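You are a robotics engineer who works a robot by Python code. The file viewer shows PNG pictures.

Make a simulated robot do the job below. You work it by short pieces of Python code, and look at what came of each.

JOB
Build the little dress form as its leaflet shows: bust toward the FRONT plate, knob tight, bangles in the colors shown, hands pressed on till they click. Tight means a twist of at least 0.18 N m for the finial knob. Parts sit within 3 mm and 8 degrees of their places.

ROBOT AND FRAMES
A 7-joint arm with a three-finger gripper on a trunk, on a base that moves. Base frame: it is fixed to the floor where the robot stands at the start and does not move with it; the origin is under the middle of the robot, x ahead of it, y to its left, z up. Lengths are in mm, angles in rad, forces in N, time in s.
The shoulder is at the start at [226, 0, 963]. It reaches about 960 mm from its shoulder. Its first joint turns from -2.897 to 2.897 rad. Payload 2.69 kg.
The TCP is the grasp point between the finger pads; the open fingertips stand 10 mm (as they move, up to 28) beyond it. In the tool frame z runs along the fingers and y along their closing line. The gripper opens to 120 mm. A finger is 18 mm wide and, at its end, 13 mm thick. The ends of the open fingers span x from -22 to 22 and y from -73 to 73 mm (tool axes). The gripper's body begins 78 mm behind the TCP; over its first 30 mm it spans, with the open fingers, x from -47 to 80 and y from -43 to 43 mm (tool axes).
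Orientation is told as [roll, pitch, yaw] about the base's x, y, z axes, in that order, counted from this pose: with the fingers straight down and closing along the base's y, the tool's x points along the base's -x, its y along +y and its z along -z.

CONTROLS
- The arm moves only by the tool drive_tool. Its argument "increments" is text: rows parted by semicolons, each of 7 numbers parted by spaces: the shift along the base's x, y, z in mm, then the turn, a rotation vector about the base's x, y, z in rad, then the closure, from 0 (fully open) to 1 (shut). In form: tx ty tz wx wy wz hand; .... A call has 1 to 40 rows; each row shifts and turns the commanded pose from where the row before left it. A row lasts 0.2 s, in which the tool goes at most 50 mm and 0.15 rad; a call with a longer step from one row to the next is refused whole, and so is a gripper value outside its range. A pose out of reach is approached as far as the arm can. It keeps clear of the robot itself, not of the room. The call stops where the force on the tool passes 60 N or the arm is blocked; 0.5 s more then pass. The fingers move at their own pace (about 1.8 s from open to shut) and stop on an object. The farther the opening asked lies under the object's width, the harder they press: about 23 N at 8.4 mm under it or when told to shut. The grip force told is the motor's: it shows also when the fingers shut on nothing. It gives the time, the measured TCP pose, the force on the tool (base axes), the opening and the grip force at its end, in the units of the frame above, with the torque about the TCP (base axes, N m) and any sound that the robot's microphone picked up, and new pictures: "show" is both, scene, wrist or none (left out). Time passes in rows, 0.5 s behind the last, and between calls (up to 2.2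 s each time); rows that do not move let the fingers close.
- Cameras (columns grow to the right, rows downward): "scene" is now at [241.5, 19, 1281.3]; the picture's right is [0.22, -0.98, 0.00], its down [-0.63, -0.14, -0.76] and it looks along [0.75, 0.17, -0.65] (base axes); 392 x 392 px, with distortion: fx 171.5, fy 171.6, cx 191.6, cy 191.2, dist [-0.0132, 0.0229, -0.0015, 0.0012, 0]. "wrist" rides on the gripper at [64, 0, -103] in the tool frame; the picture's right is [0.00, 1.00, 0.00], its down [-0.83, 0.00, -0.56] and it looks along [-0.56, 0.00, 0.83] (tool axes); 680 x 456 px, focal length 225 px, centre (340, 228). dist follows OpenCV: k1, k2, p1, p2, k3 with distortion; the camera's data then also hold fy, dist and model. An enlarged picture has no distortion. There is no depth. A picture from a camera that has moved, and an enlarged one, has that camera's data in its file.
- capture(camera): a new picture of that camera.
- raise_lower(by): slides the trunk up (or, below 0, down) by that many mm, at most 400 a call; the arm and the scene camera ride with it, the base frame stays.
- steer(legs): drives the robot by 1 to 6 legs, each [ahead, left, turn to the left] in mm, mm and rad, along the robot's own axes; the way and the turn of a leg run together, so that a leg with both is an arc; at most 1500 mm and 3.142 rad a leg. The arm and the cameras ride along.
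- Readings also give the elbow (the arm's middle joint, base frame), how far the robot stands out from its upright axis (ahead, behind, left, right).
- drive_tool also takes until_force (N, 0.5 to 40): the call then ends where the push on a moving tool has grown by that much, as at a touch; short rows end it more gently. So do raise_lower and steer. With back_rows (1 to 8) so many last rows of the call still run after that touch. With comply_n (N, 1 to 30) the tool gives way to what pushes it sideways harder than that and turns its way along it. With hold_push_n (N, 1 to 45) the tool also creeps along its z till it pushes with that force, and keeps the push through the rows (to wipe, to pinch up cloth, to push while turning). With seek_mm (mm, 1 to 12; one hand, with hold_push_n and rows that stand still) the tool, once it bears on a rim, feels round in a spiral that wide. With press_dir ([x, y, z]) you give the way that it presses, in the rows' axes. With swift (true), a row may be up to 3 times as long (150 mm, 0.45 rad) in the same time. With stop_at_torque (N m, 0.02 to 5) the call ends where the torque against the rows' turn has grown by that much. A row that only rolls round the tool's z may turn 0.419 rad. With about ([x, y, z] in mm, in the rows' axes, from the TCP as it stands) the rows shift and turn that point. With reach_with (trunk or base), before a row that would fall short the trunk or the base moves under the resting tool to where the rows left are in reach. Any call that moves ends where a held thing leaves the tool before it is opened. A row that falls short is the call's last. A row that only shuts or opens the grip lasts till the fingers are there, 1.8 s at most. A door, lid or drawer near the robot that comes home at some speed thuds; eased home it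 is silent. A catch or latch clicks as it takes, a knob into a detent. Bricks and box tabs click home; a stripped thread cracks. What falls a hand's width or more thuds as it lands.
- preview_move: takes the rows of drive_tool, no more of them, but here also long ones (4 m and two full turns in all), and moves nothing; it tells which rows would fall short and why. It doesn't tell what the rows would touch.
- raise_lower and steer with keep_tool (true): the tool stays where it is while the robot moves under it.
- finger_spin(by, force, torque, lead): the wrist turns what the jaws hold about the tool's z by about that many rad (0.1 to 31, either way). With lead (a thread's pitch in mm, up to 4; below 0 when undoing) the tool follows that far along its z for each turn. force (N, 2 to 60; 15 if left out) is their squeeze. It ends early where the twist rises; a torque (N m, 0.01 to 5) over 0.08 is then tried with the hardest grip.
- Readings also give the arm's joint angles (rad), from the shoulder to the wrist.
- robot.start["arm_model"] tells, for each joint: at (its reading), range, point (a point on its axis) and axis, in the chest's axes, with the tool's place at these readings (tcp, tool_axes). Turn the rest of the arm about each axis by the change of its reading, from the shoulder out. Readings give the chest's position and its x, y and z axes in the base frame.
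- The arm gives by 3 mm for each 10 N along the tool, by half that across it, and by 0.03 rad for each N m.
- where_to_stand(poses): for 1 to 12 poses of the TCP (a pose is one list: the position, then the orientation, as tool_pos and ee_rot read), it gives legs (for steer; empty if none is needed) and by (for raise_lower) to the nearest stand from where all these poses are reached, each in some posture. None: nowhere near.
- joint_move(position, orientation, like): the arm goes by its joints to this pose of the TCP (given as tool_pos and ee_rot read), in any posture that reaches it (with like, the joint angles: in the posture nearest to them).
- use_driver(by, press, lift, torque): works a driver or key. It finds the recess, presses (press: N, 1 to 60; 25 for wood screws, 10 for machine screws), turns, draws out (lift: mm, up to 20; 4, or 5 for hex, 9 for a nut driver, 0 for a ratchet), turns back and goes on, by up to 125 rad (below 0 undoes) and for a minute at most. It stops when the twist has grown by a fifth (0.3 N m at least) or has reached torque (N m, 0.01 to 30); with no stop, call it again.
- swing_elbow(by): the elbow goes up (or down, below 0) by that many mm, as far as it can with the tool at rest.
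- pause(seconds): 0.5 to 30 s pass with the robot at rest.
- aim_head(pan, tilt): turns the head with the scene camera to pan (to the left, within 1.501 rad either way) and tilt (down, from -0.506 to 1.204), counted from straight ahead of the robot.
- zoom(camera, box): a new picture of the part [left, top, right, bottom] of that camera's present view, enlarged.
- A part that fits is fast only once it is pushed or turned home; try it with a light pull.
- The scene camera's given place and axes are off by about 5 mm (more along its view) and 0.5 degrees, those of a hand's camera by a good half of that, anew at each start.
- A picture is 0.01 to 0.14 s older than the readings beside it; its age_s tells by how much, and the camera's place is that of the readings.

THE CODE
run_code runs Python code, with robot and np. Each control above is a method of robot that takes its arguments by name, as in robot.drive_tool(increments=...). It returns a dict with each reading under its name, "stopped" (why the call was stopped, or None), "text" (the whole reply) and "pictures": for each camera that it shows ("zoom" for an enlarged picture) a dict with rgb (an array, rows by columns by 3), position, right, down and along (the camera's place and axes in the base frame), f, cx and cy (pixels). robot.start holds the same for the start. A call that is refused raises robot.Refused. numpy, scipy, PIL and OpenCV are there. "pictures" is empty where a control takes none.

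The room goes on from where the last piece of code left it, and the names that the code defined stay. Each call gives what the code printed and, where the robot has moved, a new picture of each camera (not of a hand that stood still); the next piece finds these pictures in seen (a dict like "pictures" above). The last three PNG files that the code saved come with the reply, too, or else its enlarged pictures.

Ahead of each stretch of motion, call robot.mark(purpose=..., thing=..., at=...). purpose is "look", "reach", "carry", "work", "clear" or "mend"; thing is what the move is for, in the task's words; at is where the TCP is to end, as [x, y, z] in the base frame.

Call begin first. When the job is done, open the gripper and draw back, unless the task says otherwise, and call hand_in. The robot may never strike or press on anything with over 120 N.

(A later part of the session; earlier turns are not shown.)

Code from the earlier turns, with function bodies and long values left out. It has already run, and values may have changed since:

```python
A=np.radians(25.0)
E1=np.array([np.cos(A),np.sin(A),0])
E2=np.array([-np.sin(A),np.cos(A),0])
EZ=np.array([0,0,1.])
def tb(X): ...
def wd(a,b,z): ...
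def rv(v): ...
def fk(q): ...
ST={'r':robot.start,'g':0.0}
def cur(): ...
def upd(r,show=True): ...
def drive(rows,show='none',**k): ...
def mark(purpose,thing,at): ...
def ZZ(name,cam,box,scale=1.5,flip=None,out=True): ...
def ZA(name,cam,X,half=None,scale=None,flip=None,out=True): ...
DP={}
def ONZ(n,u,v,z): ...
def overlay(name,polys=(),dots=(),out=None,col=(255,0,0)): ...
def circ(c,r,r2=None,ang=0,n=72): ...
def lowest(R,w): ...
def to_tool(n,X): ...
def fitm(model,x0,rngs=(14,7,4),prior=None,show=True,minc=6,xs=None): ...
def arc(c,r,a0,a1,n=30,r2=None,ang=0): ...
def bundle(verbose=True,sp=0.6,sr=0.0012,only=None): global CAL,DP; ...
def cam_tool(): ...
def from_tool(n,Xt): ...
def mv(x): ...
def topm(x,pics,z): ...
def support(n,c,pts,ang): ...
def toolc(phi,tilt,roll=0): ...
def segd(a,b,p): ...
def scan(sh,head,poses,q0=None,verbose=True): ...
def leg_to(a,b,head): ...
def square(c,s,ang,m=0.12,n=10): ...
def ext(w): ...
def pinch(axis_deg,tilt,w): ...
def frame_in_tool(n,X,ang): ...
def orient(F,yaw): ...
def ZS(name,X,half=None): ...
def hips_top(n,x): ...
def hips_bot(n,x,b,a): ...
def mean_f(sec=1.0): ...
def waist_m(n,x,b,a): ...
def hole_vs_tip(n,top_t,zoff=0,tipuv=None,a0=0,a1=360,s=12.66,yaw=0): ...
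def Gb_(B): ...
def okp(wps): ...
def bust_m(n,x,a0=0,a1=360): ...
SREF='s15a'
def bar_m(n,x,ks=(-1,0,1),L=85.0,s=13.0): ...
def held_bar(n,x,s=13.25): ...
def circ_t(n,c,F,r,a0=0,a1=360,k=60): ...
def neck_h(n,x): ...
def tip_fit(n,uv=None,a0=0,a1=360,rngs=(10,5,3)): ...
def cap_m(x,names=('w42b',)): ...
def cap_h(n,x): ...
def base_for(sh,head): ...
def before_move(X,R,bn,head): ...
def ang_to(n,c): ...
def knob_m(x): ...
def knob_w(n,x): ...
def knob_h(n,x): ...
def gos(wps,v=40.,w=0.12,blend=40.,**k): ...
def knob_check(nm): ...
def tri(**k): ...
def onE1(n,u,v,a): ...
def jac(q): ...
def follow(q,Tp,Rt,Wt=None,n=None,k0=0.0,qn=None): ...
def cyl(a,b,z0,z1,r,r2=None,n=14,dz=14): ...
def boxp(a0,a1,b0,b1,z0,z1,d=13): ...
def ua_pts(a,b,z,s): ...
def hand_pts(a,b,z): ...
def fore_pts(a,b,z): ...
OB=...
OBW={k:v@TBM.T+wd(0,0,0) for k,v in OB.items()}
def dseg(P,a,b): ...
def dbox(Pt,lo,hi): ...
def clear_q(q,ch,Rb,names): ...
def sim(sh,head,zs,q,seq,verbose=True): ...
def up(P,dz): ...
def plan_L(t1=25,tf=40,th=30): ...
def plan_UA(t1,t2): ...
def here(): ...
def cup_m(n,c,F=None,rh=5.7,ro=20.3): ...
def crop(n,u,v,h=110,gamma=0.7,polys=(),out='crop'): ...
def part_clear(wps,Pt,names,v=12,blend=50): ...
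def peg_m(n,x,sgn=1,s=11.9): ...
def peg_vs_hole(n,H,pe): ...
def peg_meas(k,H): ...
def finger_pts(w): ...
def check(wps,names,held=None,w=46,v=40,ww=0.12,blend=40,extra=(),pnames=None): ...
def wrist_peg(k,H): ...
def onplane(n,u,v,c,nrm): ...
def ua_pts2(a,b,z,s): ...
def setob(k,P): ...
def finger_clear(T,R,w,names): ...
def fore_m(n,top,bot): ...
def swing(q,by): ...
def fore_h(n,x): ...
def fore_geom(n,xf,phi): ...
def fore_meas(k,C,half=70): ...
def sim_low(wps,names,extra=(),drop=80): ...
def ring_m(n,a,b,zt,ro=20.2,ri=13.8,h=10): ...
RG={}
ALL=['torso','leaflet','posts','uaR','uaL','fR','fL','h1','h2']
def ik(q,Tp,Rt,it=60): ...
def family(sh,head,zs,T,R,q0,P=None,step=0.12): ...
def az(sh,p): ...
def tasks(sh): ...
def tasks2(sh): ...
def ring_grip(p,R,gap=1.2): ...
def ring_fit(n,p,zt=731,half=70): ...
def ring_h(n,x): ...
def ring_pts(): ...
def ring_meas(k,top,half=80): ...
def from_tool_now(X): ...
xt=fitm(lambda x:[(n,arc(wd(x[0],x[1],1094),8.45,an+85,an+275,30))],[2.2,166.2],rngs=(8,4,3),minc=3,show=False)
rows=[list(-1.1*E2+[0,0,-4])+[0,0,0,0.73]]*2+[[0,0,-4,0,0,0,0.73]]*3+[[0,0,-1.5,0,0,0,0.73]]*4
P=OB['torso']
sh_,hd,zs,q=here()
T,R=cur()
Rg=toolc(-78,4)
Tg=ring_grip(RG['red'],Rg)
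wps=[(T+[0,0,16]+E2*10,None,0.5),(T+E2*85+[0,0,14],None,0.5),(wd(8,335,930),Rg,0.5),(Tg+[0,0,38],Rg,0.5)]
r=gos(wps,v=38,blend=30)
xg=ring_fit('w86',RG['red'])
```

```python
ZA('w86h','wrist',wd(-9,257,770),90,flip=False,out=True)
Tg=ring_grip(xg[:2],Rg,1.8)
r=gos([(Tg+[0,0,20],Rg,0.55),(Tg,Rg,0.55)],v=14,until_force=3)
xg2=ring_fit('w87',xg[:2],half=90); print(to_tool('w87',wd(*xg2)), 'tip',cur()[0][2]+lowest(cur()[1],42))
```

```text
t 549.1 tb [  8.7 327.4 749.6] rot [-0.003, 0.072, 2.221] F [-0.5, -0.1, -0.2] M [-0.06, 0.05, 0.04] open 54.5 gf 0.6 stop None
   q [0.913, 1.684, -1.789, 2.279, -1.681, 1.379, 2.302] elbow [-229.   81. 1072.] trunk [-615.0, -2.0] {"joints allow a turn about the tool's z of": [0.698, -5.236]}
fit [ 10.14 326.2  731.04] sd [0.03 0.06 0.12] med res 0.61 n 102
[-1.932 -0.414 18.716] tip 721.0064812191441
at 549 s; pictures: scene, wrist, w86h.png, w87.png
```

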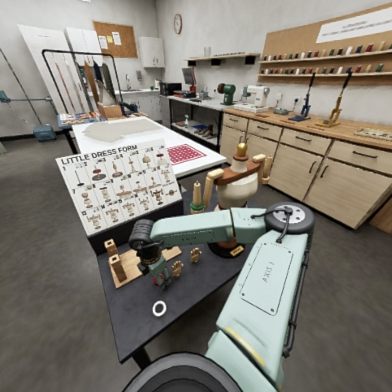

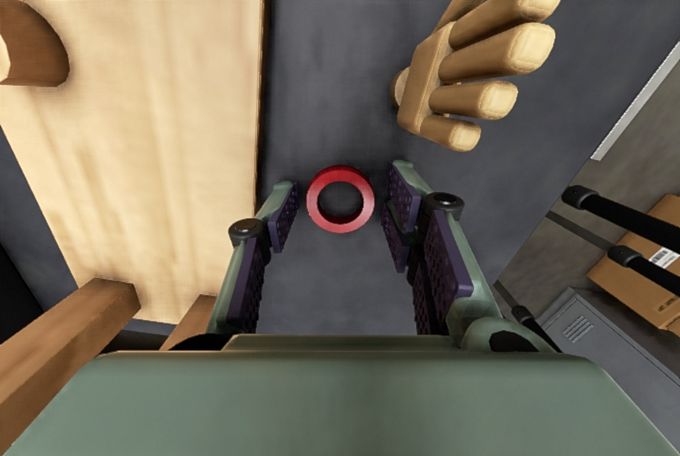

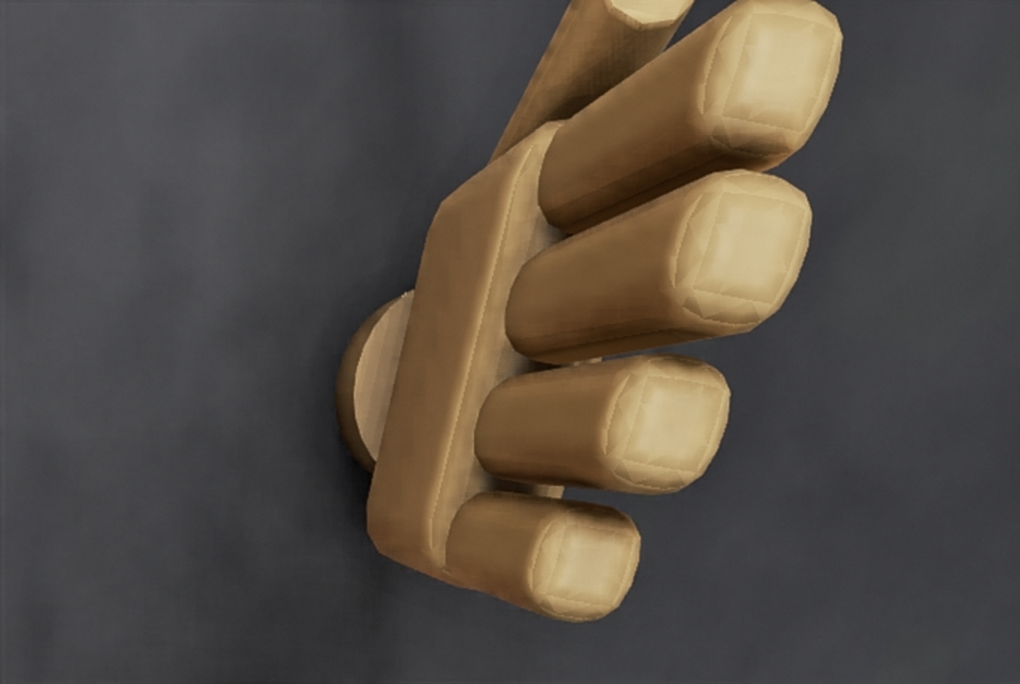

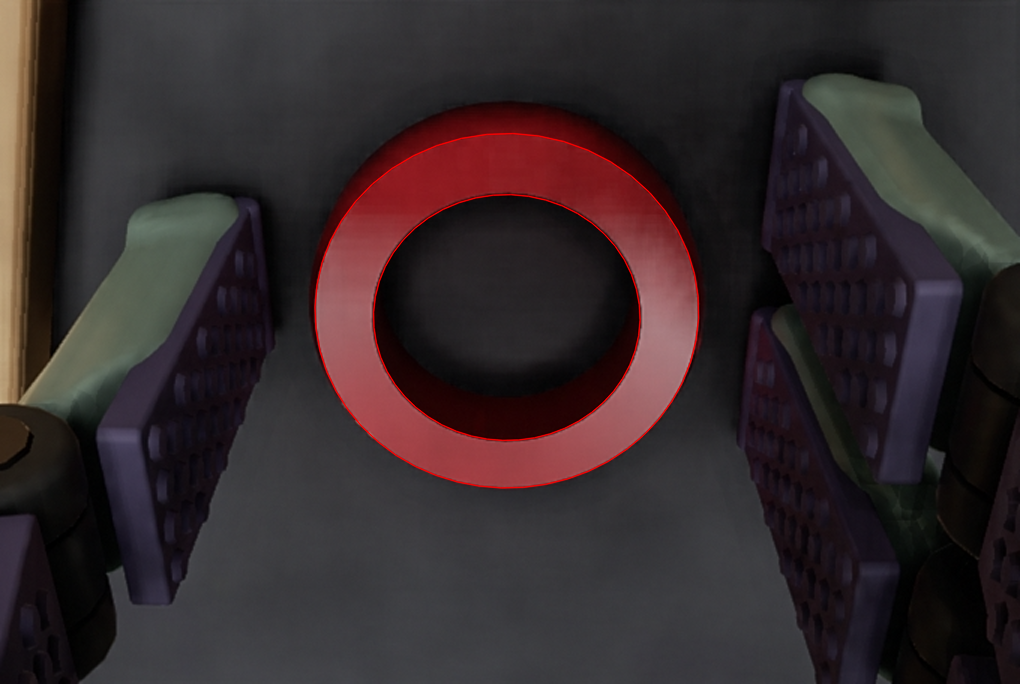

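```python
ZA('w87h','wrist',wd(-9,257,770),110,flip=False,out=False)
r=drive([[0,0,0,0,0,0,0.73]])
xg3=ring_fit('w88',xg2[:2],half=90)
RT,RF=frame_in_tool('w88',wd(*xg3),-78); print(RT,RF)
def sweep(q,sh0,hd0,sh1,hd1,zs,names,held=None,w=42,k=16):
    "clearance of the resting arm while the base drives one arc"
    from scipy.spatial import cKDTree
    b0=np.array(base_for(sh0,hd0)); b1=np.array(base_for(sh1,hd1)); dth=np.radians(hd1-hd0)
    rot=lambda a:np.array([[np.cos(a),-np.sin(a)],[np.sin(a),np.cos(a)]])
    V=lambda t:np.eye(2)*1.0 if abs(t)<1e-6 else np.array([[np.sin(t),-(1-np.cos(t))],[1-np.cos(t),np.sin(t)]])/t
    v=np.linalg.solve(V(dth),b1-b0); tr=cKDTree(np.vstack([OBW[n_] for n_ in names])); out=[]
    for s in np.linspace(0,1,k):
        b=b0+V(dth*s)@v*s; h=hd0+np.degrees(dth)*s; sh=b+226*np.array([np.cos(np.radians(h)),np.sin(np.radians(h))])
        Rb=rv(EZ*(A+np.radians(h))); ch=wd(sh[0],sh[1],zs)-Rb@[100,0,0]
        bb,W=clear_q(q,ch,Rb,names); p,R,_,_=fk(q); T=Rb@p+ch; R=Rb@R
        f=tr.query(finger_pts(w)@R.T+T)[0].min(); out.append((bb['arm'][0],bb['hand'][0],f,b[0]))
    o=np.array(out); print('  sweep: arm %d hand %d fingers %d; base e1 %d..%d; ends TCP'%(o[:,0].min(),o[:,1].min(),o[:,2].min(),o[:,3].min(),o[:,3].max()),tb(T).round(0),'phi %.0f'%np.degrees(np.arctan2(R[:,0]@E2,R[:,0]@E1)))
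    return T,R
sh_,hd,zs,q=here(); T,R=cur(); print(sh_,hd,zs)
FR=np.array([2.7,-167.5]); GO=np.array([174,-221.5])
for shC,hdC,trav,ph in (((-390,-150),10,(-140,190,1100),30),((-380,-160),0,(-140,190,1100),30),((-350,-170),0,(-140,190,1100),30)):
    print(shC,hdC)
    Rt=toolc(ph,4)
    qq,_=sim(sh_,hd,zs,q,[('lift',[(T+[0,0,110],R),(wd(-70,320,980),toolc(-40,4)),(wd(*trav),Rt)],ALL)])
    sweep(qq,sh_,hd,shC,hdC,zs,ALL)
    Rr=toolc(90,4); Rgo=toolc(40,4)
    sim(shC,hdC,zs,qq,[('hover',[(wd(*FR,1155),Rr),(wd(*FR,1140),Rr)],ALL),('down',[(wd(*FR,1039),Rr)],ALL),('out',[(wd(FR[0],FR[1]-85,1055),Rr),(wd(150,-255,900),Rgo),(wd(*GO,790),Rgo)],ALL),('gold',[(wd(*GO,749),Rgo)],ALL)])
```

```text
t 549.9 tb [  8.  326.9 749.2] rot [-0.001, 0.07, 2.221] F [-1.2, -0.6, 4.3] M [0.01, 0.09, 0.01] open 42.4 gf 21.3 stop None
   q [0.913, 1.684, -1.787, 2.276, -1.677, 1.381, 2.299] elbow [-229.   81. 1072.] trunk [-615.0, -2.0] {'mean force': [-0.88, -0.4, 1.81], "joints allow a turn about the tool's z of": [0.698, -5.236]}
fit [  8.46 326.62 730.41] sd [0.03 0.06 0.14] med res 0.61 n 102
[-1.729  0.437 19.213] [[ 0.998  0.012  0.07 ]
 [ 0.012 -1.     0.001]
 [ 0.07  -0.001 -0.998]]
(np.float64(-347.2412380150816), np.float64(424.96651991786115)) -24.369746425356094 1037.2
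(-390, -150) 10
  lift      err    0 arm   41 fore/uaL      hand   52 body/h1       [ 1.51  1.8  -0.81  2.06 -0.93  2.01 -0.13] elbow [-447.   94. 1142.]
  sweep: arm 149 hand 62 fingers 44; base e1 -640..-553; ends TCP [ -86. -227. 1100.] phi 64
  hover     err    0 arm  175 fore/fR       hand   94 cam/uaR       [ 1.23  1.97 -0.97  1.74 -0.97  1.98 -0.61] elbow [-206. -418. 1195.]
  down      err    0 arm   96 fore/fR       hand    9 body/fR       [ 1.29  1.82 -1.08  1.96 -1.09  1.85 -0.57] elbow [-209. -445. 1142.]
  out       err    0 arm   57 fore/uaR      hand   15 body/fR       [ 1.11  1.55 -1.58  1.58 -1.59  1.49 -0.06] elbow [-148. -419. 1029.]
  gold      err    0 arm   56 fore/uaR      hand   99 wrist/uaR     [ 1.11  1.5  -1.63  1.57 -1.64  1.44 -0.06] elbow [-148. -418. 1008.]
(-380, -160) 0
  lift      err    0 arm   41 fore/uaL      hand   52 body/h1       [ 1.51  1.8  -0.81  2.06 -0.93  2.01 -0.13] elbow [-447.   94. 1142.]
  sweep: arm 150 hand 60 fingers 45; base e1 -620..-553; ends TCP [ -94. -289. 1100.] phi 54
  hover     err    0 arm  174 fore/fR       hand   95 cam/torso     [ 1.05  1.96 -0.95  1.77 -0.96  1.99 -0.57] elbow [-194. -428. 1194.]
  down      err    0 arm   96 fore/fR       hand    9 body/fR       [ 1.1   1.81 -1.07  1.99 -1.08  1.85 -0.53] elbow [-197. -454. 1140.]
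  out       err    0 arm   61 fore/uaR      hand   15 body/fR       [ 0.95  1.54 -1.58  1.63 -1.6   1.5  -0.02] elbow [-141. -431. 1027.]
  gold      err    0 arm   59 fore/uaR      hand   99 wrist/uaR     [ 0.94  1.49 -1.63  1.61 -1.65  1.45 -0.02] elbow [-141. -430. 1006.]
(-350, -170) 0
  lift      err    0 arm   41 fore/uaL      hand   52 body/h1       [ 1.51  1.8  -0.81  2.06 -0.93  2.01 -0.13] elbow [-447.   94. 1142.]
  sweep: arm 142 hand 48 fingers 33; base e1 -602..-553; ends TCP [ -64. -299. 1100.] phi 54
  hover     err    0 arm  174 fore/fR       hand   95 cam/torso     [ 1.07  1.95 -0.89  1.85 -0.91  1.99 -0.48] elbow [-170. -443. 1191.]
  down      err    0 arm   96 fore/fR       hand    9 body/fR       [ 1.12  1.8  -1.02  2.08 -1.04  1.85 -0.45] elbow [-173. -469. 1137.]
  out       err    0 arm   67 fore/uaR      hand   15 body/fR       [ 1.    1.53 -1.57  1.75 -1.62  1.51  0.06] elbow [-125. -453. 1022.]
  gold      err    0 arm   66 fore/uaR      hand   99 wrist/uaR     [ 1.    1.48 -1.63  1.74 -1.68  1.46  0.05] elbow [-126. -451. 1002.]
at 550 s; pictures: scene, wrist, w88.png
```

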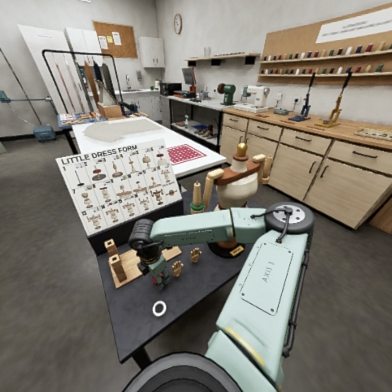

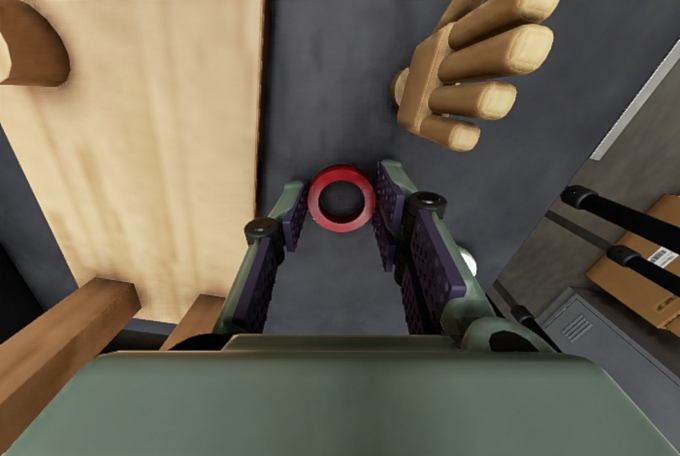

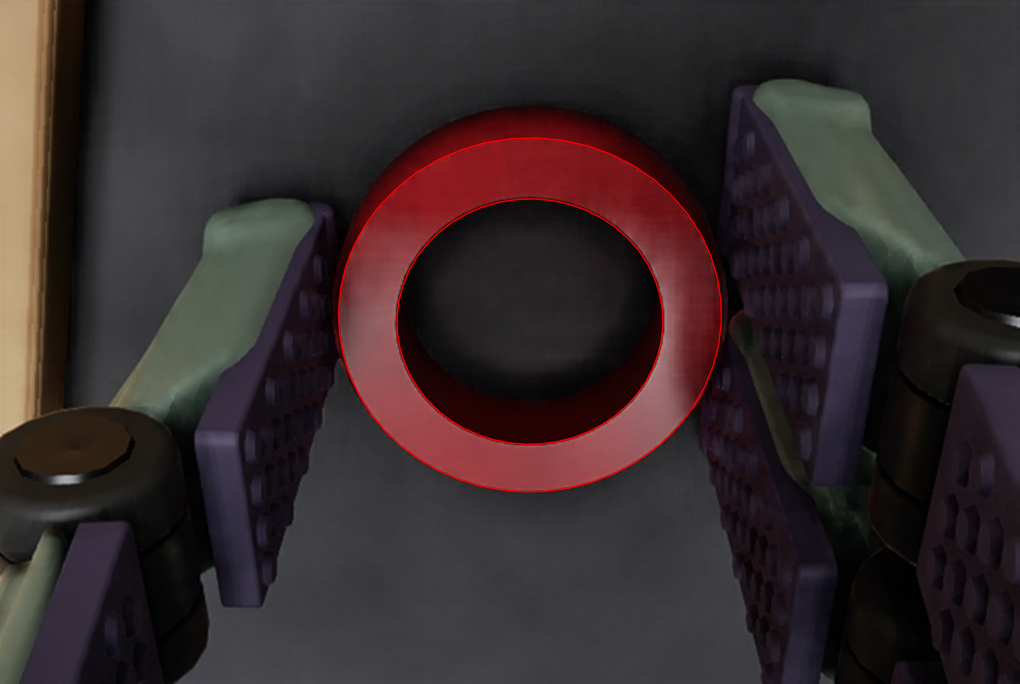

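```python
shC,hdC=(-390,-140),10
Rt=toolc(40,4)
wps=[(T+[0,0,110]+E2*6,None),(wd(-62,310,985),toolc(-30,4)),(wd(-130,205,1095),Rt)]
check(wps,ALL,held=ring_pts(),w=42,v=38,ww=0.13)
qq,_=sim(sh_,hd,zs,q,[('lift',[(w_[0],w_[1] if w_[1] is not None else R) for w_ in wps],ALL)])
sweep(qq,sh_,hd,shC,hdC,zs,ALL)
print(leg_to(*base_for(shC,hdC),hdC))
```

```text
path      err    0 arm   41 fore/uaL      hand   52 body/h1       [ 1.46  1.79 -0.81  2.08 -0.92  2.01 -0.24] elbow [-430.   87. 1138.]
  fingers [16, 16, 16, 17, 18, 19, 19, 19, 23, 30, 37, 43, 49, 55, 60, 66, 72, 77, 83, 89, 96, 102, 105, 103, 102, 101, 100, 100, 99, 98, 97, 95, 94, 93, 91, 90, 87, 85, 83, 82, 80, 79, 78, 77, 75, 74, 74, 74, 74, 74, 75, 75, 75, 75, 75, 76, 77, 78, 79, 81, 82, 84, 84]
  held [25, 26, 26, 27, 28, 28, 29, 29, 30, 34, 39, 44, 50, 54, 59, 65, 70, 75, 81, 86, 92, 98, 104, 110, 116, 122, 126, 124, 122, 120, 118, 116, 114, 112, 110, 108, 106, 104, 102, 101, 99, 98, 97, 96, 95, 94, 93, 93, 93, 93, 93, 94, 94, 96, 97, 99, 100, 101, 102, 103, 104, 104, 104]
  every row is in reach
  lift      err    0 arm   41 fore/uaL      hand   52 body/h1       [ 1.46  1.79 -0.81  2.08 -0.92  2.01 -0.24] elbow [-430.   87. 1138.]
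  sweep: arm 139 hand 60 fingers 34; base e1 -639..-553; ends TCP [ -87. -199. 1095.] phi 74
([25.212261552413068, -710.1766761950512, 0.5998652381980153], array([ 230.421, -661.007]))
at 550 s; pictures: scene, wrist
```

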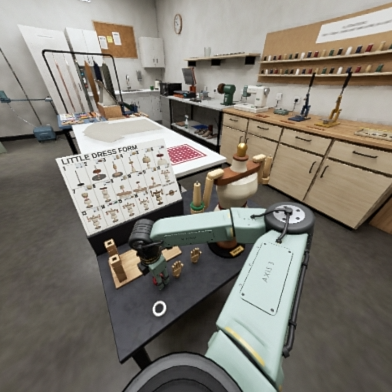

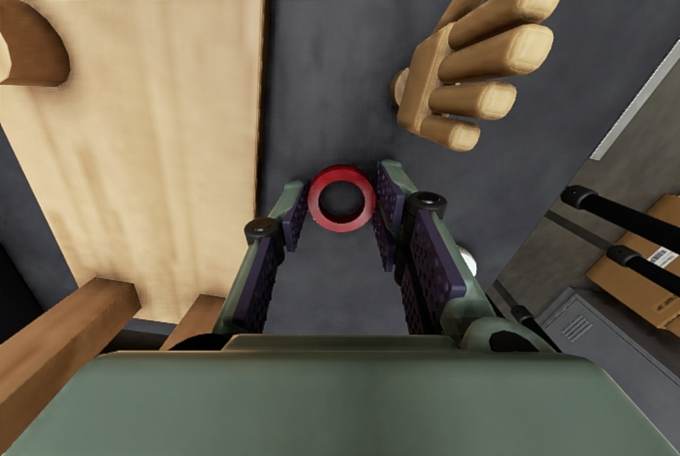

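```python
wps=[(T+[0,0,110]+E2*6,None),(wd(-66,305,985),toolc(-30,4)),(wd(-145,198,1090),Rt)]
mark('carry','red bangle',wd(*FR,1039))
r=gos(wps,v=38,w=0.13)
sh_,hd,zs,q=here(); sweep(q,sh_,hd,shC,hdC,zs,ALL)
n='w89'; ZA(n,'wrist',from_tool_now(RT),80,flip=False,out=False)
xh=fitm(lambda x:ring_h(n,x),[0,0,0,0,0],rngs=(12,6,3),xs=[1,1,1,.02,.02],minc=3,prior=lambda x:[x[3]/0.05,x[4]/0.05],show=False)
```

```text
t 554.5 tb [-143.6  197.3 1090.4] rot [-0.003, 0.072, -2.011] F [-0.8, -0.6, -1.2] M [0.01, 0.0, -0.02] open 42.4 gf 21.7 stop None
   q [1.635, 1.906, -0.88, 2.105, -0.86, 1.864, -0.389] elbow [-478.  118. 1176.] trunk [-615.0, -2.0] {"joints allow a turn about the tool's z of": [0.175, -2.618]}
  sweep: arm 143 hand 71 fingers 46; base e1 -639..-552; ends TCP [ -94. -212. 1090.] phi 74
fit [ 0.22  0.05 -0.36  0.01  0.  ] sd [0.13 0.03 0.29 0.01 0.01] med res 0.96 n 95
at 554 s; pictures: scene, wrist, 988_zoom.png
```

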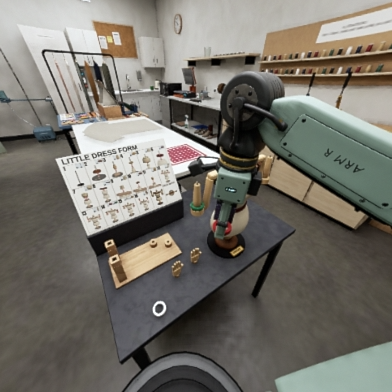

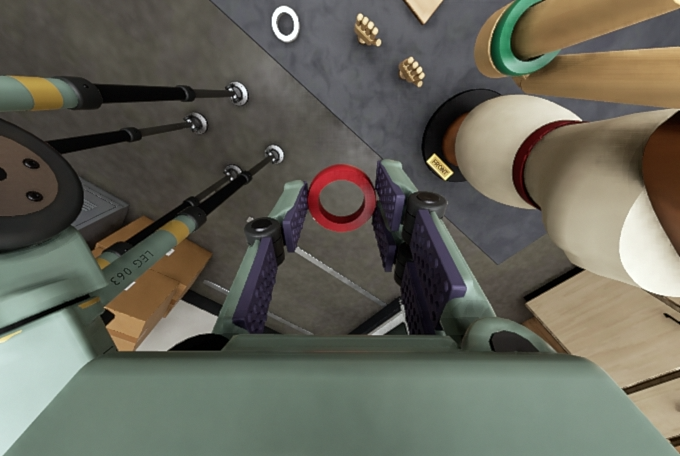

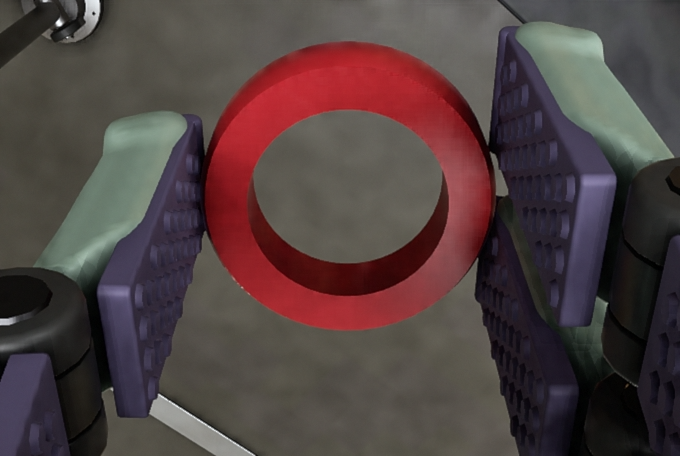

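```python
leg,_=leg_to(*base_for(shC,hdC),hdC)
mark('carry','red bangle',wd(-94,-212,1090))
r=upd(robot.steer(legs=[leg])); print(r['text'][:300]); print(here()[:3])
print(SREF, len(DP))
```

```text
t 560.4 tb [ -92.2 -201.2 1090.3] rot [0.0, 0.068, -1.393] F [-0.6, -0.2, 0.2] M [-0.02, 0.03, -0.01] open 42.4 gf 21.0 stop None
   q [1.63, 1.906, -0.88, 2.103, -0.862, 1.868, -0.394] elbow [-320. -460. 1176.] trunk [-615.0, -2.0] {}
time: 560.4
tool_pos: [743.5, -200.3, 1090.3]
ee_rot: [0.0, 0.068, -1.393]
force: [-0.6, -0.2, 0.2]
ft_torque: [-0.02, 0.03, -0.01]
opening: 42.4
gripper_force: 21.0
joint angles: [1.63, 1.906, -0.88, 2.103, -0.862, 1.868, -0.394]
elbow: [646.2, -531.6, 1176.2]
trunk travel left (down, up): [-615.0,
((np.float64(-388.8999098185704), np.float64(-132.8842922348681)), np.float64(10.809862195676452), np.float64(1037.6))
s15a 67
at 560 s; pictures: scene, wrist
```

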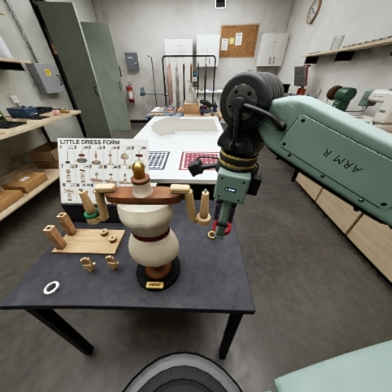

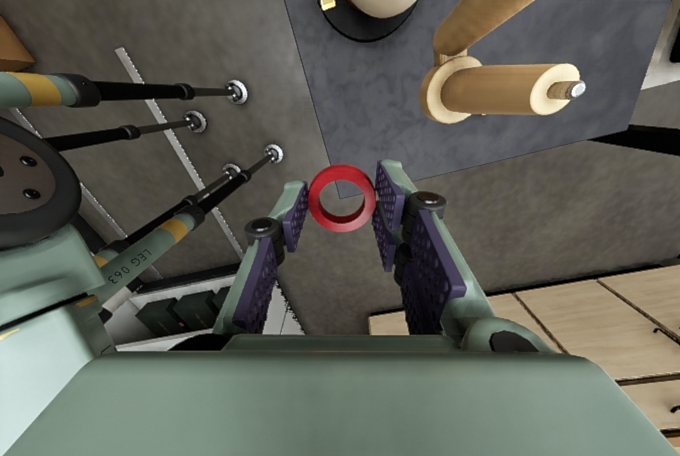

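```python
n='w90'; ZA(n,'wrist',wd(*FR,1070),100,flip=False,out=False)
xt=fitm(lambda x:[(n,circ(wd(*x),8.45))],[*FR,1094],rngs=(40,20,8,3),minc=3,prior=lambda x:[(x[2]-1094)/0.5])
ZS('s90',wd(2,0,960),85)
ZS('s90b',wd(*FR,1060),33); overlay('s90b',[circ(wd(*xt),8.45)])
```

```text
fit [   2.81 -167.18 1095.81] sd [0.16 0.04 0.21] med res 0.93 n 68
at 560 s; pictures: w90.png, s90.png, s90b.png
```

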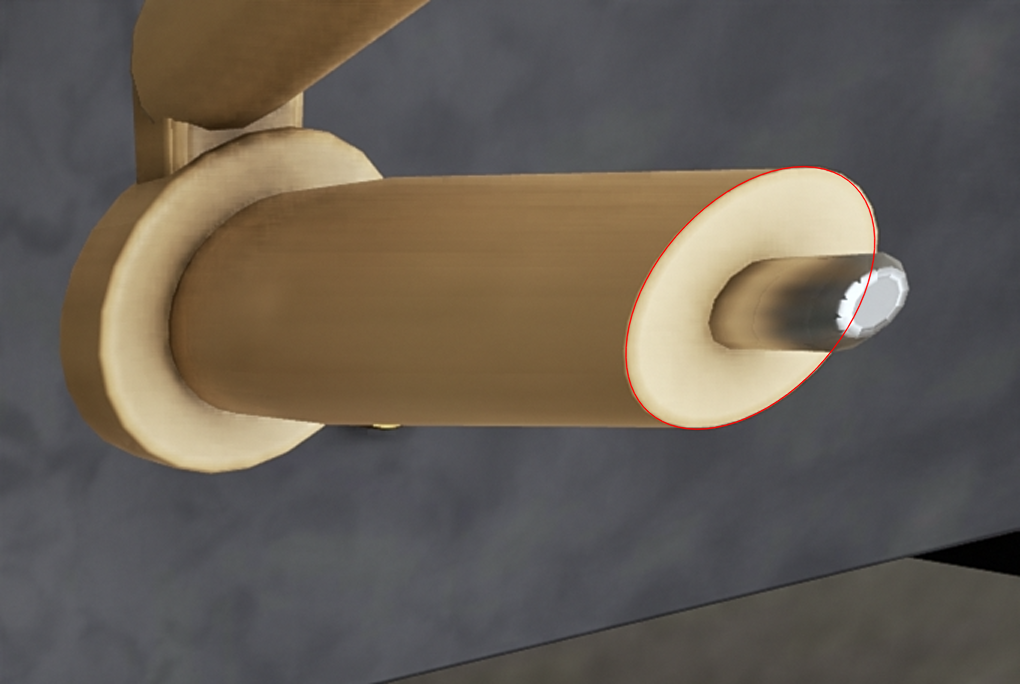

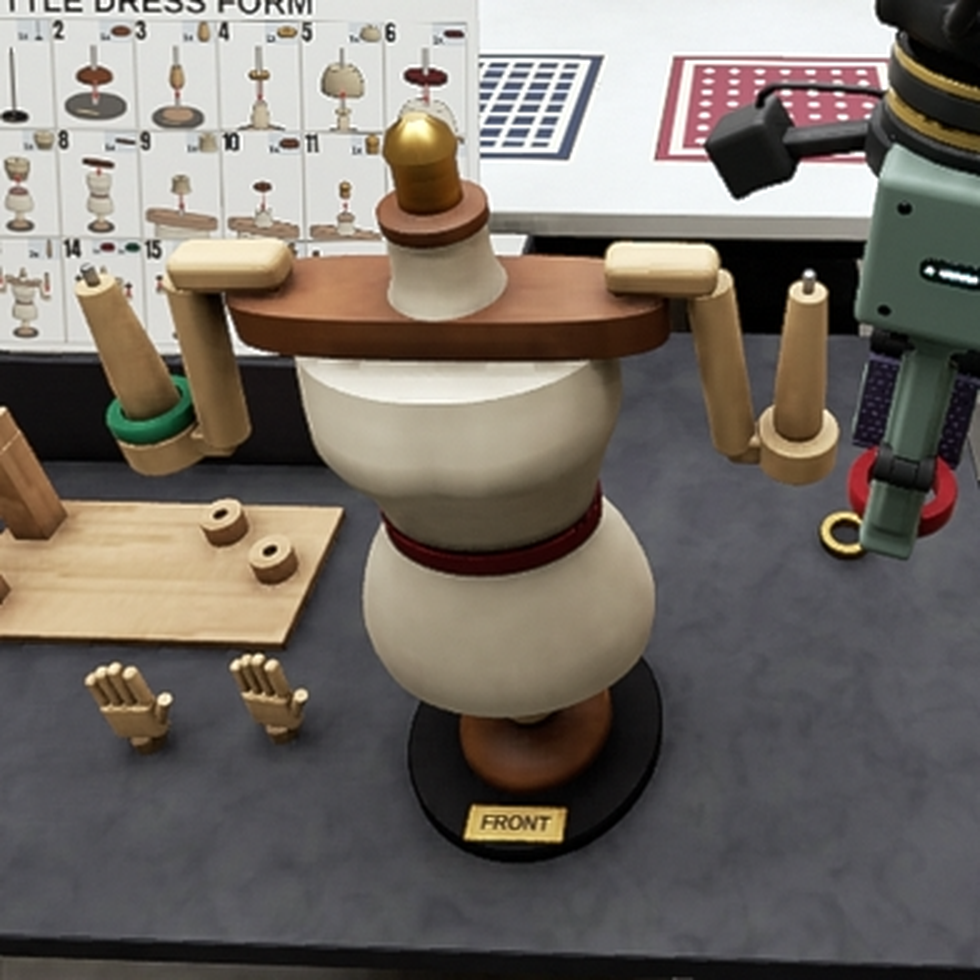

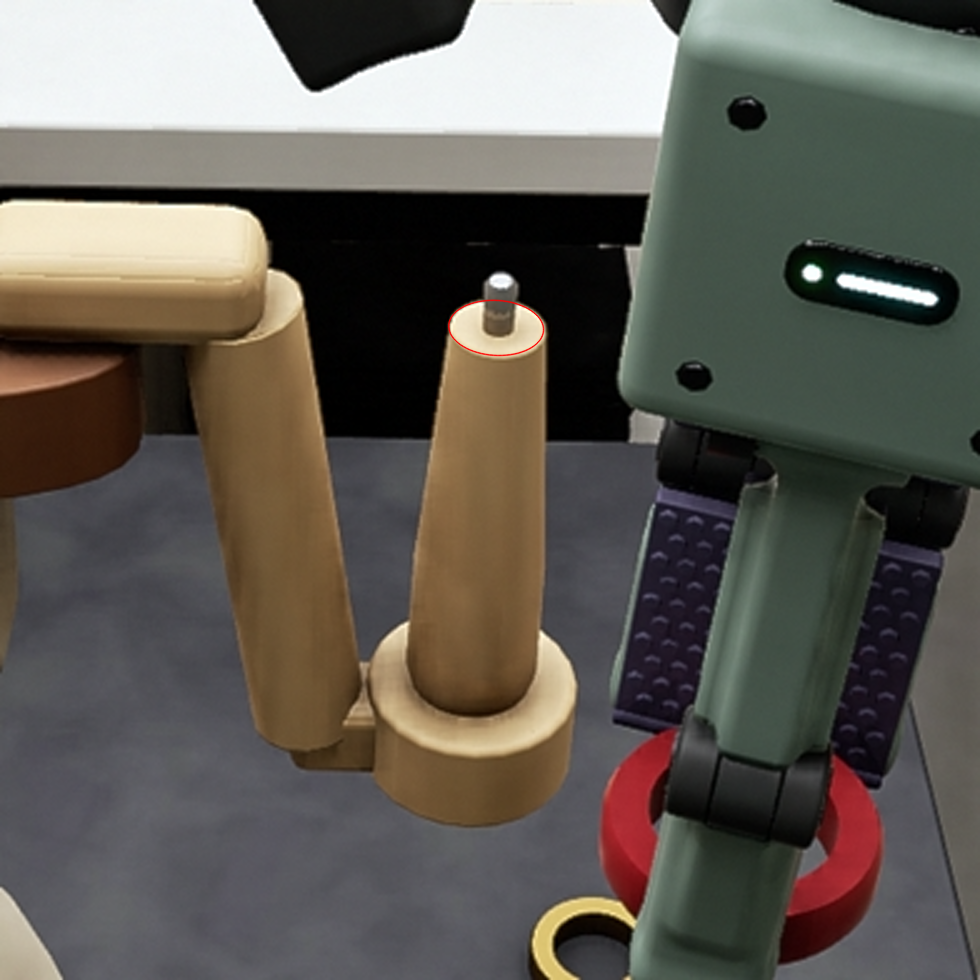

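```python
FR=xt[:2].copy(); setob('fR',fore_pts(*FR,1008))
Rp=orient(RF,90); Th=wd(*FR,1121)-Rp@RT; T,R=cur()
wps=[(Th+[0,0,16]-E1*66-E2*22,Rp),(Th+[0,0,19],Rp),(Th+[0,0,-24],Rp)]
check(wps,ALL,held=ring_pts(),w=42,v=26,blend=22,extra=[(Th-[0,0,101],Rp)])
```

```text
path      err    0 arm   98 fore/fR       hand    9 body/fR       [ 1.36  1.85 -1.1   1.96 -1.07  1.81 -0.65] elbow [-228. -435. 1154.]
  fingers [47, 44, 39, 35, 32, 32, 34, 33, 30, 25, 23, 24, 24, 21, 18, 17, 9, 10, 10]
  held [67, 64, 60, 56, 51, 48, 46, 43, 38, 30, 23, 21, 20, 17, 14, 11, 2, 4, 3]
  every row is in reach
at 560 s; pictures: scene, wrist
```

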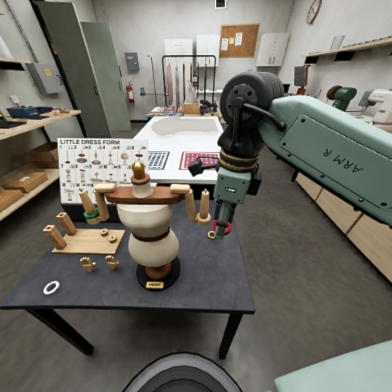

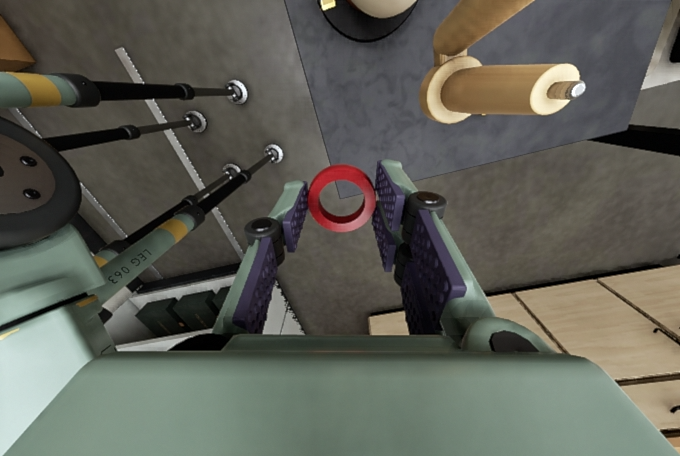

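```python
wps=[(Th+[0,0,16]-E1*66-E2*22,Rp),(Th+[0,0,19],Rp),(Th+[0,0,-8],Rp)]
mark('carry','red bangle',Th-[0,0,101])
r=gos(wps,v=26,blend=22)
n,c=ring_meas(91,[*FR,1094.5])
an=ang_to(n,np.array([*FR,1094]))
xt=fitm(lambda x:[(n,arc(wd(x[0],x[1],1094.5),8.45,an+60,an+300,36))],FR,rngs=(25,12,5,3),minc=3,show=False)
```

```text
t 562.5 tb [   2.7 -167.8 1133.4] rot [-0.001, 0.074, -1.123] F [0.7, -0.1, -0.7] M [0.01, 0.0, 0.0] open 42.4 gf 21.0 stop None
   q [1.304, 1.974, -0.988, 1.752, -0.962, 1.958, -0.675] elbow [-221. -413. 1199.] trunk [-615.0, -2.0] {"joints allow a turn about the tool's z of": [0.175, -2.269]}
fit [-0.01 -0.03  0.2  -0.   -0.  ] sd [0.09 0.03 0.2  0.01 0.01] med res 1.2 n 98
ring centre [   3.6 -169.2 1108.6]
fit [   3.59 -165.39] sd [0.07 0.09] med res 0.5 n 9
at 562 s; pictures: scene, wrist, w91.png, s91.png
```

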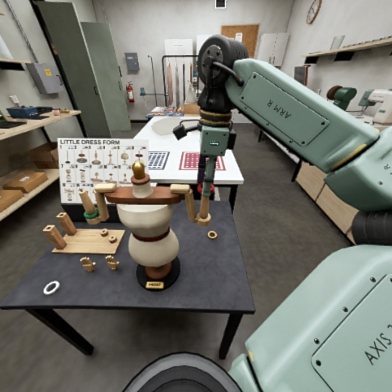

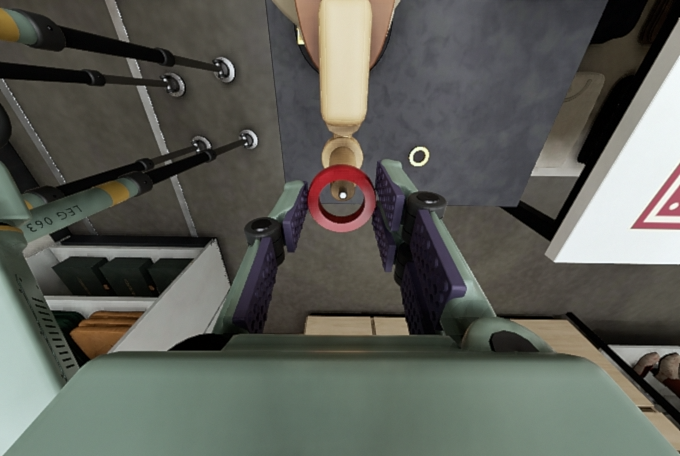

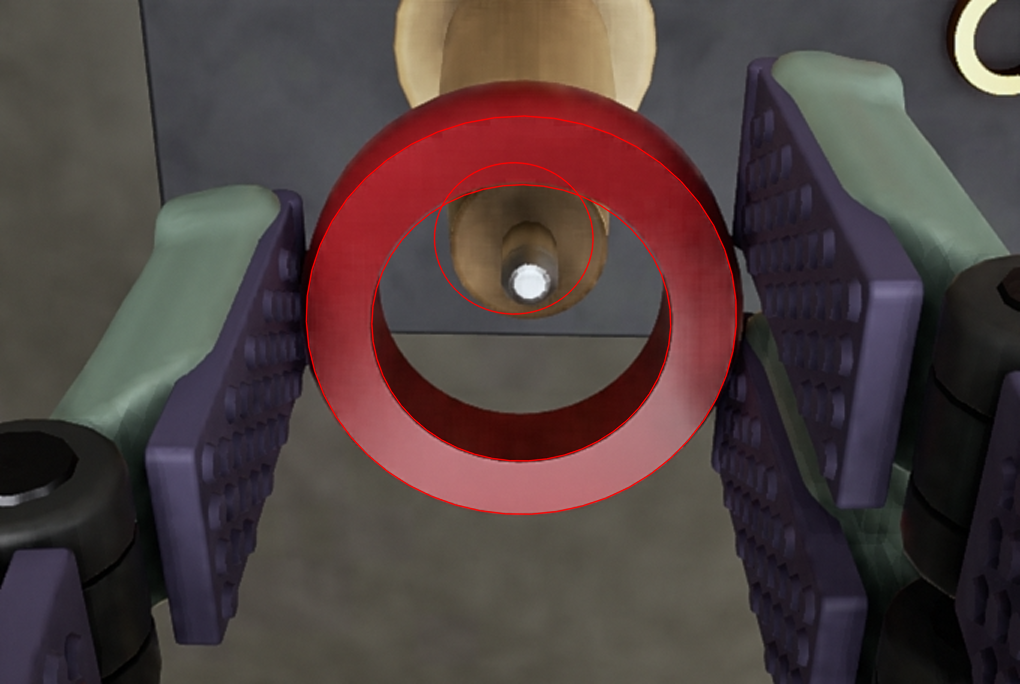

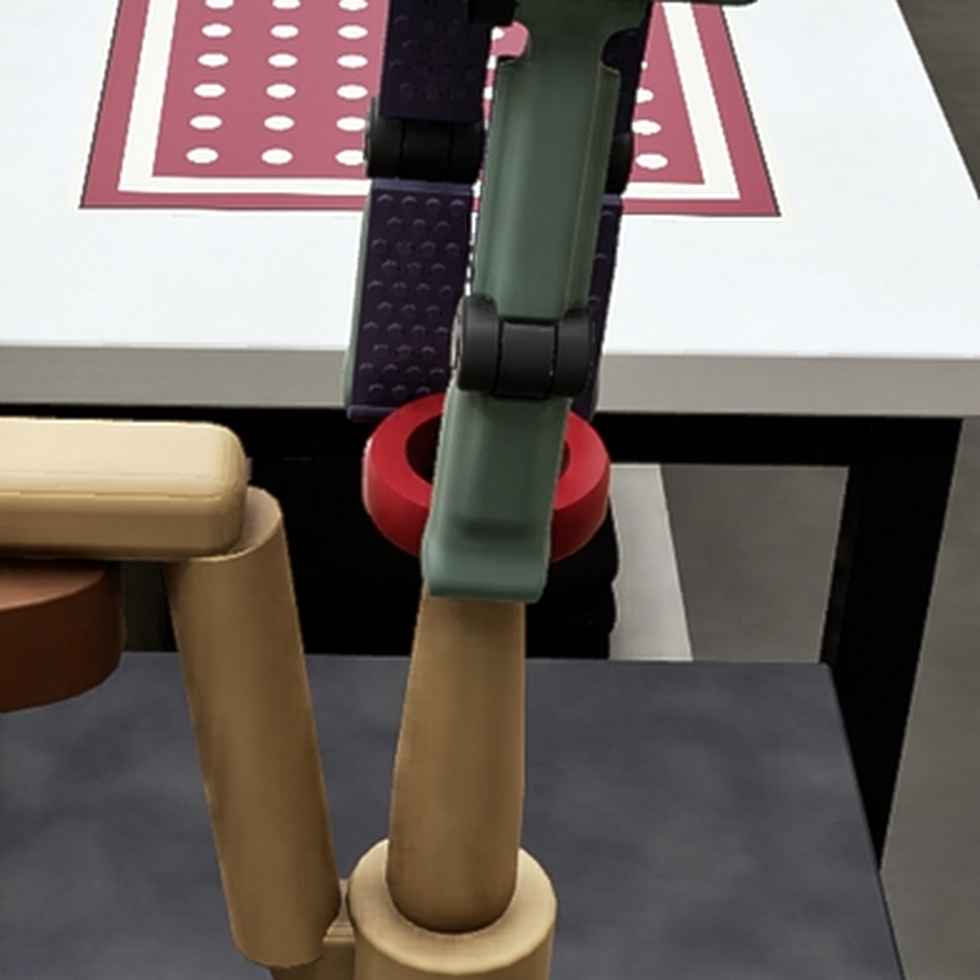

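```python
g=0.73
rows=[list(0.4*E1+0.9*E2+[0,0,-5])+[0,0,0,g]]*2+[list(0.1*E2+[0,0,-11])+[0,0,0,g]]*7+[[0,0,-3,0,0,0,g]]+[[0,0,-1.5,0,0,0,g]]*5
r=drive(rows,until_force=2.5)
n,c=ring_meas(92,[*FR,1094.5])
```

```text
t 567.9 tb [   3.3 -165.3 1040. ] rot [-0.001, 0.074, -1.123] F [-0.6, 0.2, -0.7] M [0.03, 0.01, 0.02] open 42.4 gf 21.3 stop stopped in row 15: the force on the tool changed by as much as was asked; the commanded pose now lies on the row's line, as far along as the tool got
   q [1.346, 1.848, -1.105, 1.951, -1.073, 1.817, -0.641] elbow [-225. -433. 1150.] trunk [-616.0, -2.0] {"joints allow a turn about the tool's z of": [0.698, -2.443], 'stopped in row 15': "the force on the tool changed by as much as was asked; the commanded pose now lies on the row's line, as far along as the tool got"}
fit [-0.38  0.18  0.1   0.04  0.03] sd [0.2  0.06 0.34 0.01 0.02] med res 0.71 n 27
ring centre [   5.6 -166.4 1015.6]
at 568 s; pictures: scene, wrist, w92.png, s92.png
```

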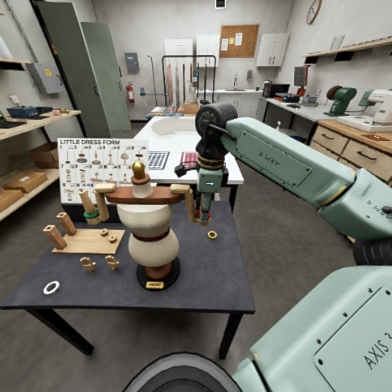

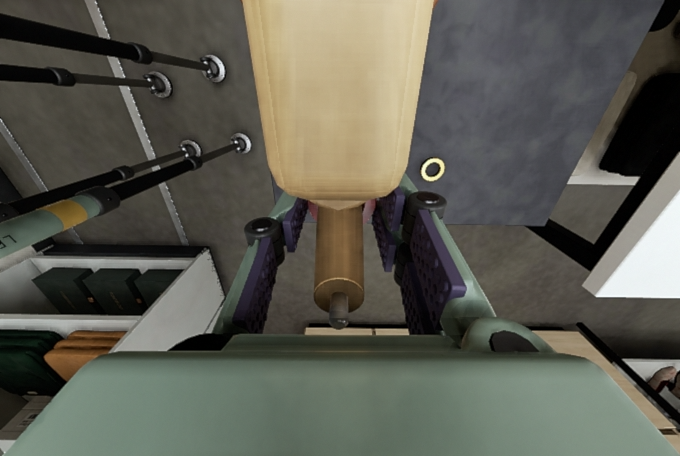

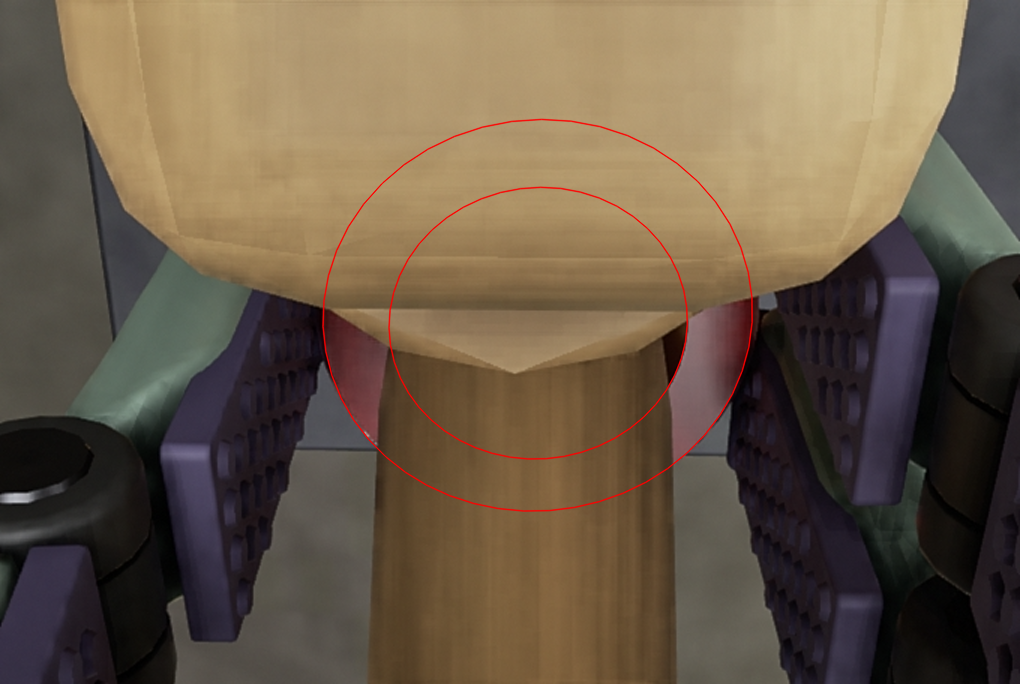

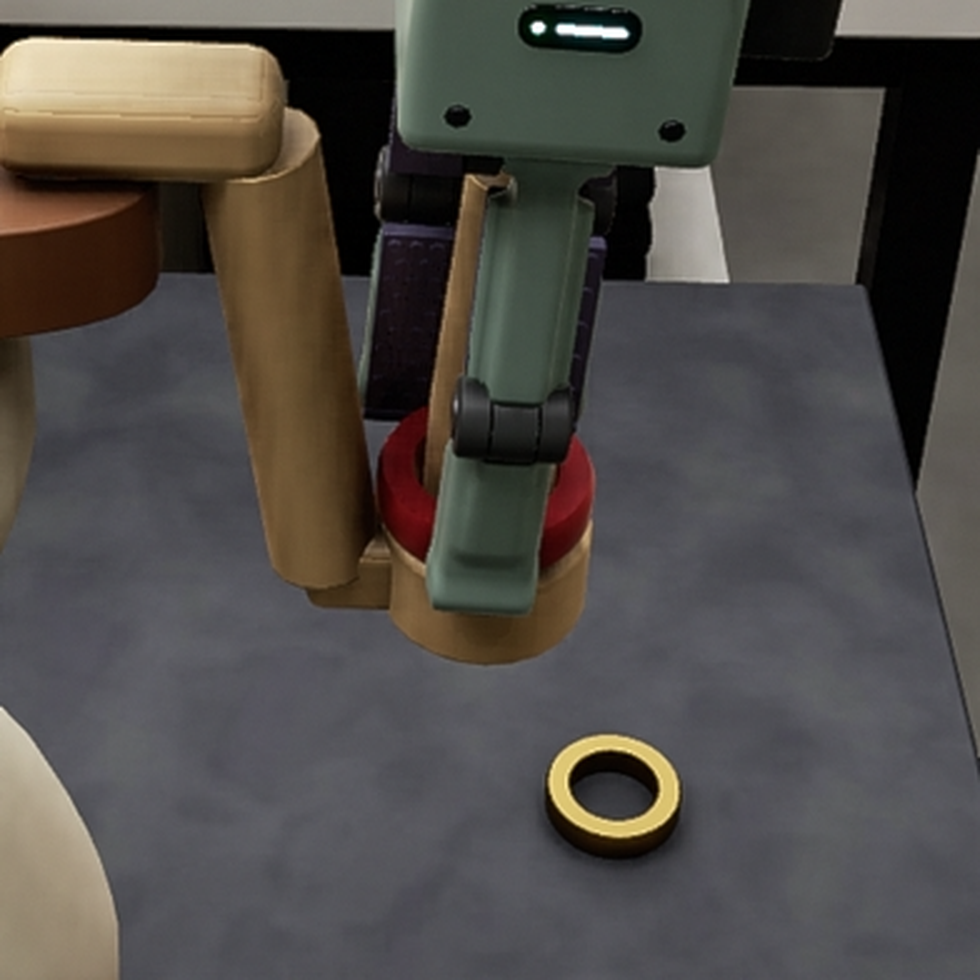

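```python
ZA('w92g','wrist',wd(*GO,731),50,flip=False,out=False)
xg=fitm(lambda x:[('w92g',circ(wd(*x,731),14.3,n=50)),('w92g',circ(wd(*x,731),20.55,n=50))],GO,rngs=(25,12,5,3),minc=3,show=False)
GO=xg.copy(); sh_,hd,zs,q=here(); T,R=cur()
Rg=toolc(10,4); Tg=ring_grip(GO,Rg)
wps=[(T+[0,0,16]-E2*10,None,0.5),(T-E2*90+E1*6+[0,0,16],None,0.5),(wd(150,-255,920),toolc(25,4),0.5),(Tg+[0,0,38],Rg,0.5)]
check(wps,ALL,w=60,v=38,blend=30,extra=[(Tg,Rg)])
qq,_=sim(sh_,hd,zs,q,[('w%d'%i,[(w_[0],w_[1] if w_[1] is not None else R)],ALL) for i,w_ in enumerate(wps)]+[('grip',[(Tg,Rg)],ALL)])
sim_low(wps,ALL,extra=[(Tg,Rg)],drop=80); sim_low(wps,ALL,extra=[(Tg,Rg)],drop=-80)
```

```text
fit [ 176.24 -222.73] sd [0.03 0.03] med res 0.29 n 102
  path      err    0 arm   47 fore/uaR      hand   27 body/fR       [ 1.14  1.57 -1.71  1.58 -1.6   1.37  0.46] elbow [-151. -406. 1034.]
  fingers [13, 18, 18, 20, 25, 30, 38, 45, 51, 57, 58, 56, 54, 52, 49, 47, 46, 46, 45, 46, 48, 47, 47, 48, 51, 54, 58, 62, 65, 68, 71, 76, 80, 85, 91, 97, 103, 109, 116, 122, 130, 138, 147, 155, 155, 154, 154, 154, 156, 157, 158]
  every row is in reach
  w0        err    0 arm  114 fore/fR       hand   27 body/fR       [ 1.36  1.86 -1.08  1.92 -1.05  1.85 -0.67] elbow [-229. -435. 1157.]
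  w1        err    0 arm  122 fore/fR       hand   30 body/fR       [ 1.47  1.81 -1.07  1.84 -1.12  1.92 -0.87] elbow [-262. -456. 1139.]
  w2        err    0 arm   80 fore/fR       hand   28 cam/fR        [ 1.25  1.77 -1.47  1.6  -1.37  1.6   0.12] elbow [-186. -423. 1113.]
  w3        err    0 arm   49 fore/uaR      hand   94 wrist/uaR     [ 1.15  1.62 -1.66  1.59 -1.55  1.42  0.45] elbow [-153. -407. 1053.]
  grip      err    0 arm   47 fore/uaR      hand   94 wrist/uaR     [ 1.14  1.57 -1.71  1.58 -1.6   1.37  0.46] elbow [-151. -406. 1034.]
  elbow 80 lower: [(104, 'fore/fR'), (122, 'fore/fR'), (75, 'fore/fR'), (45, 'fore/uaR'), (45, 'fore/uaR')]
  elbow -80 lower: [(121, 'fore/fR'), (131, 'fore/fR'), (81, 'fore/fR'), (50, 'fore/fR'), (44, 'fore/uaR')]
at 568 s; pictures: scene, wrist, 1014_zoom.png
```

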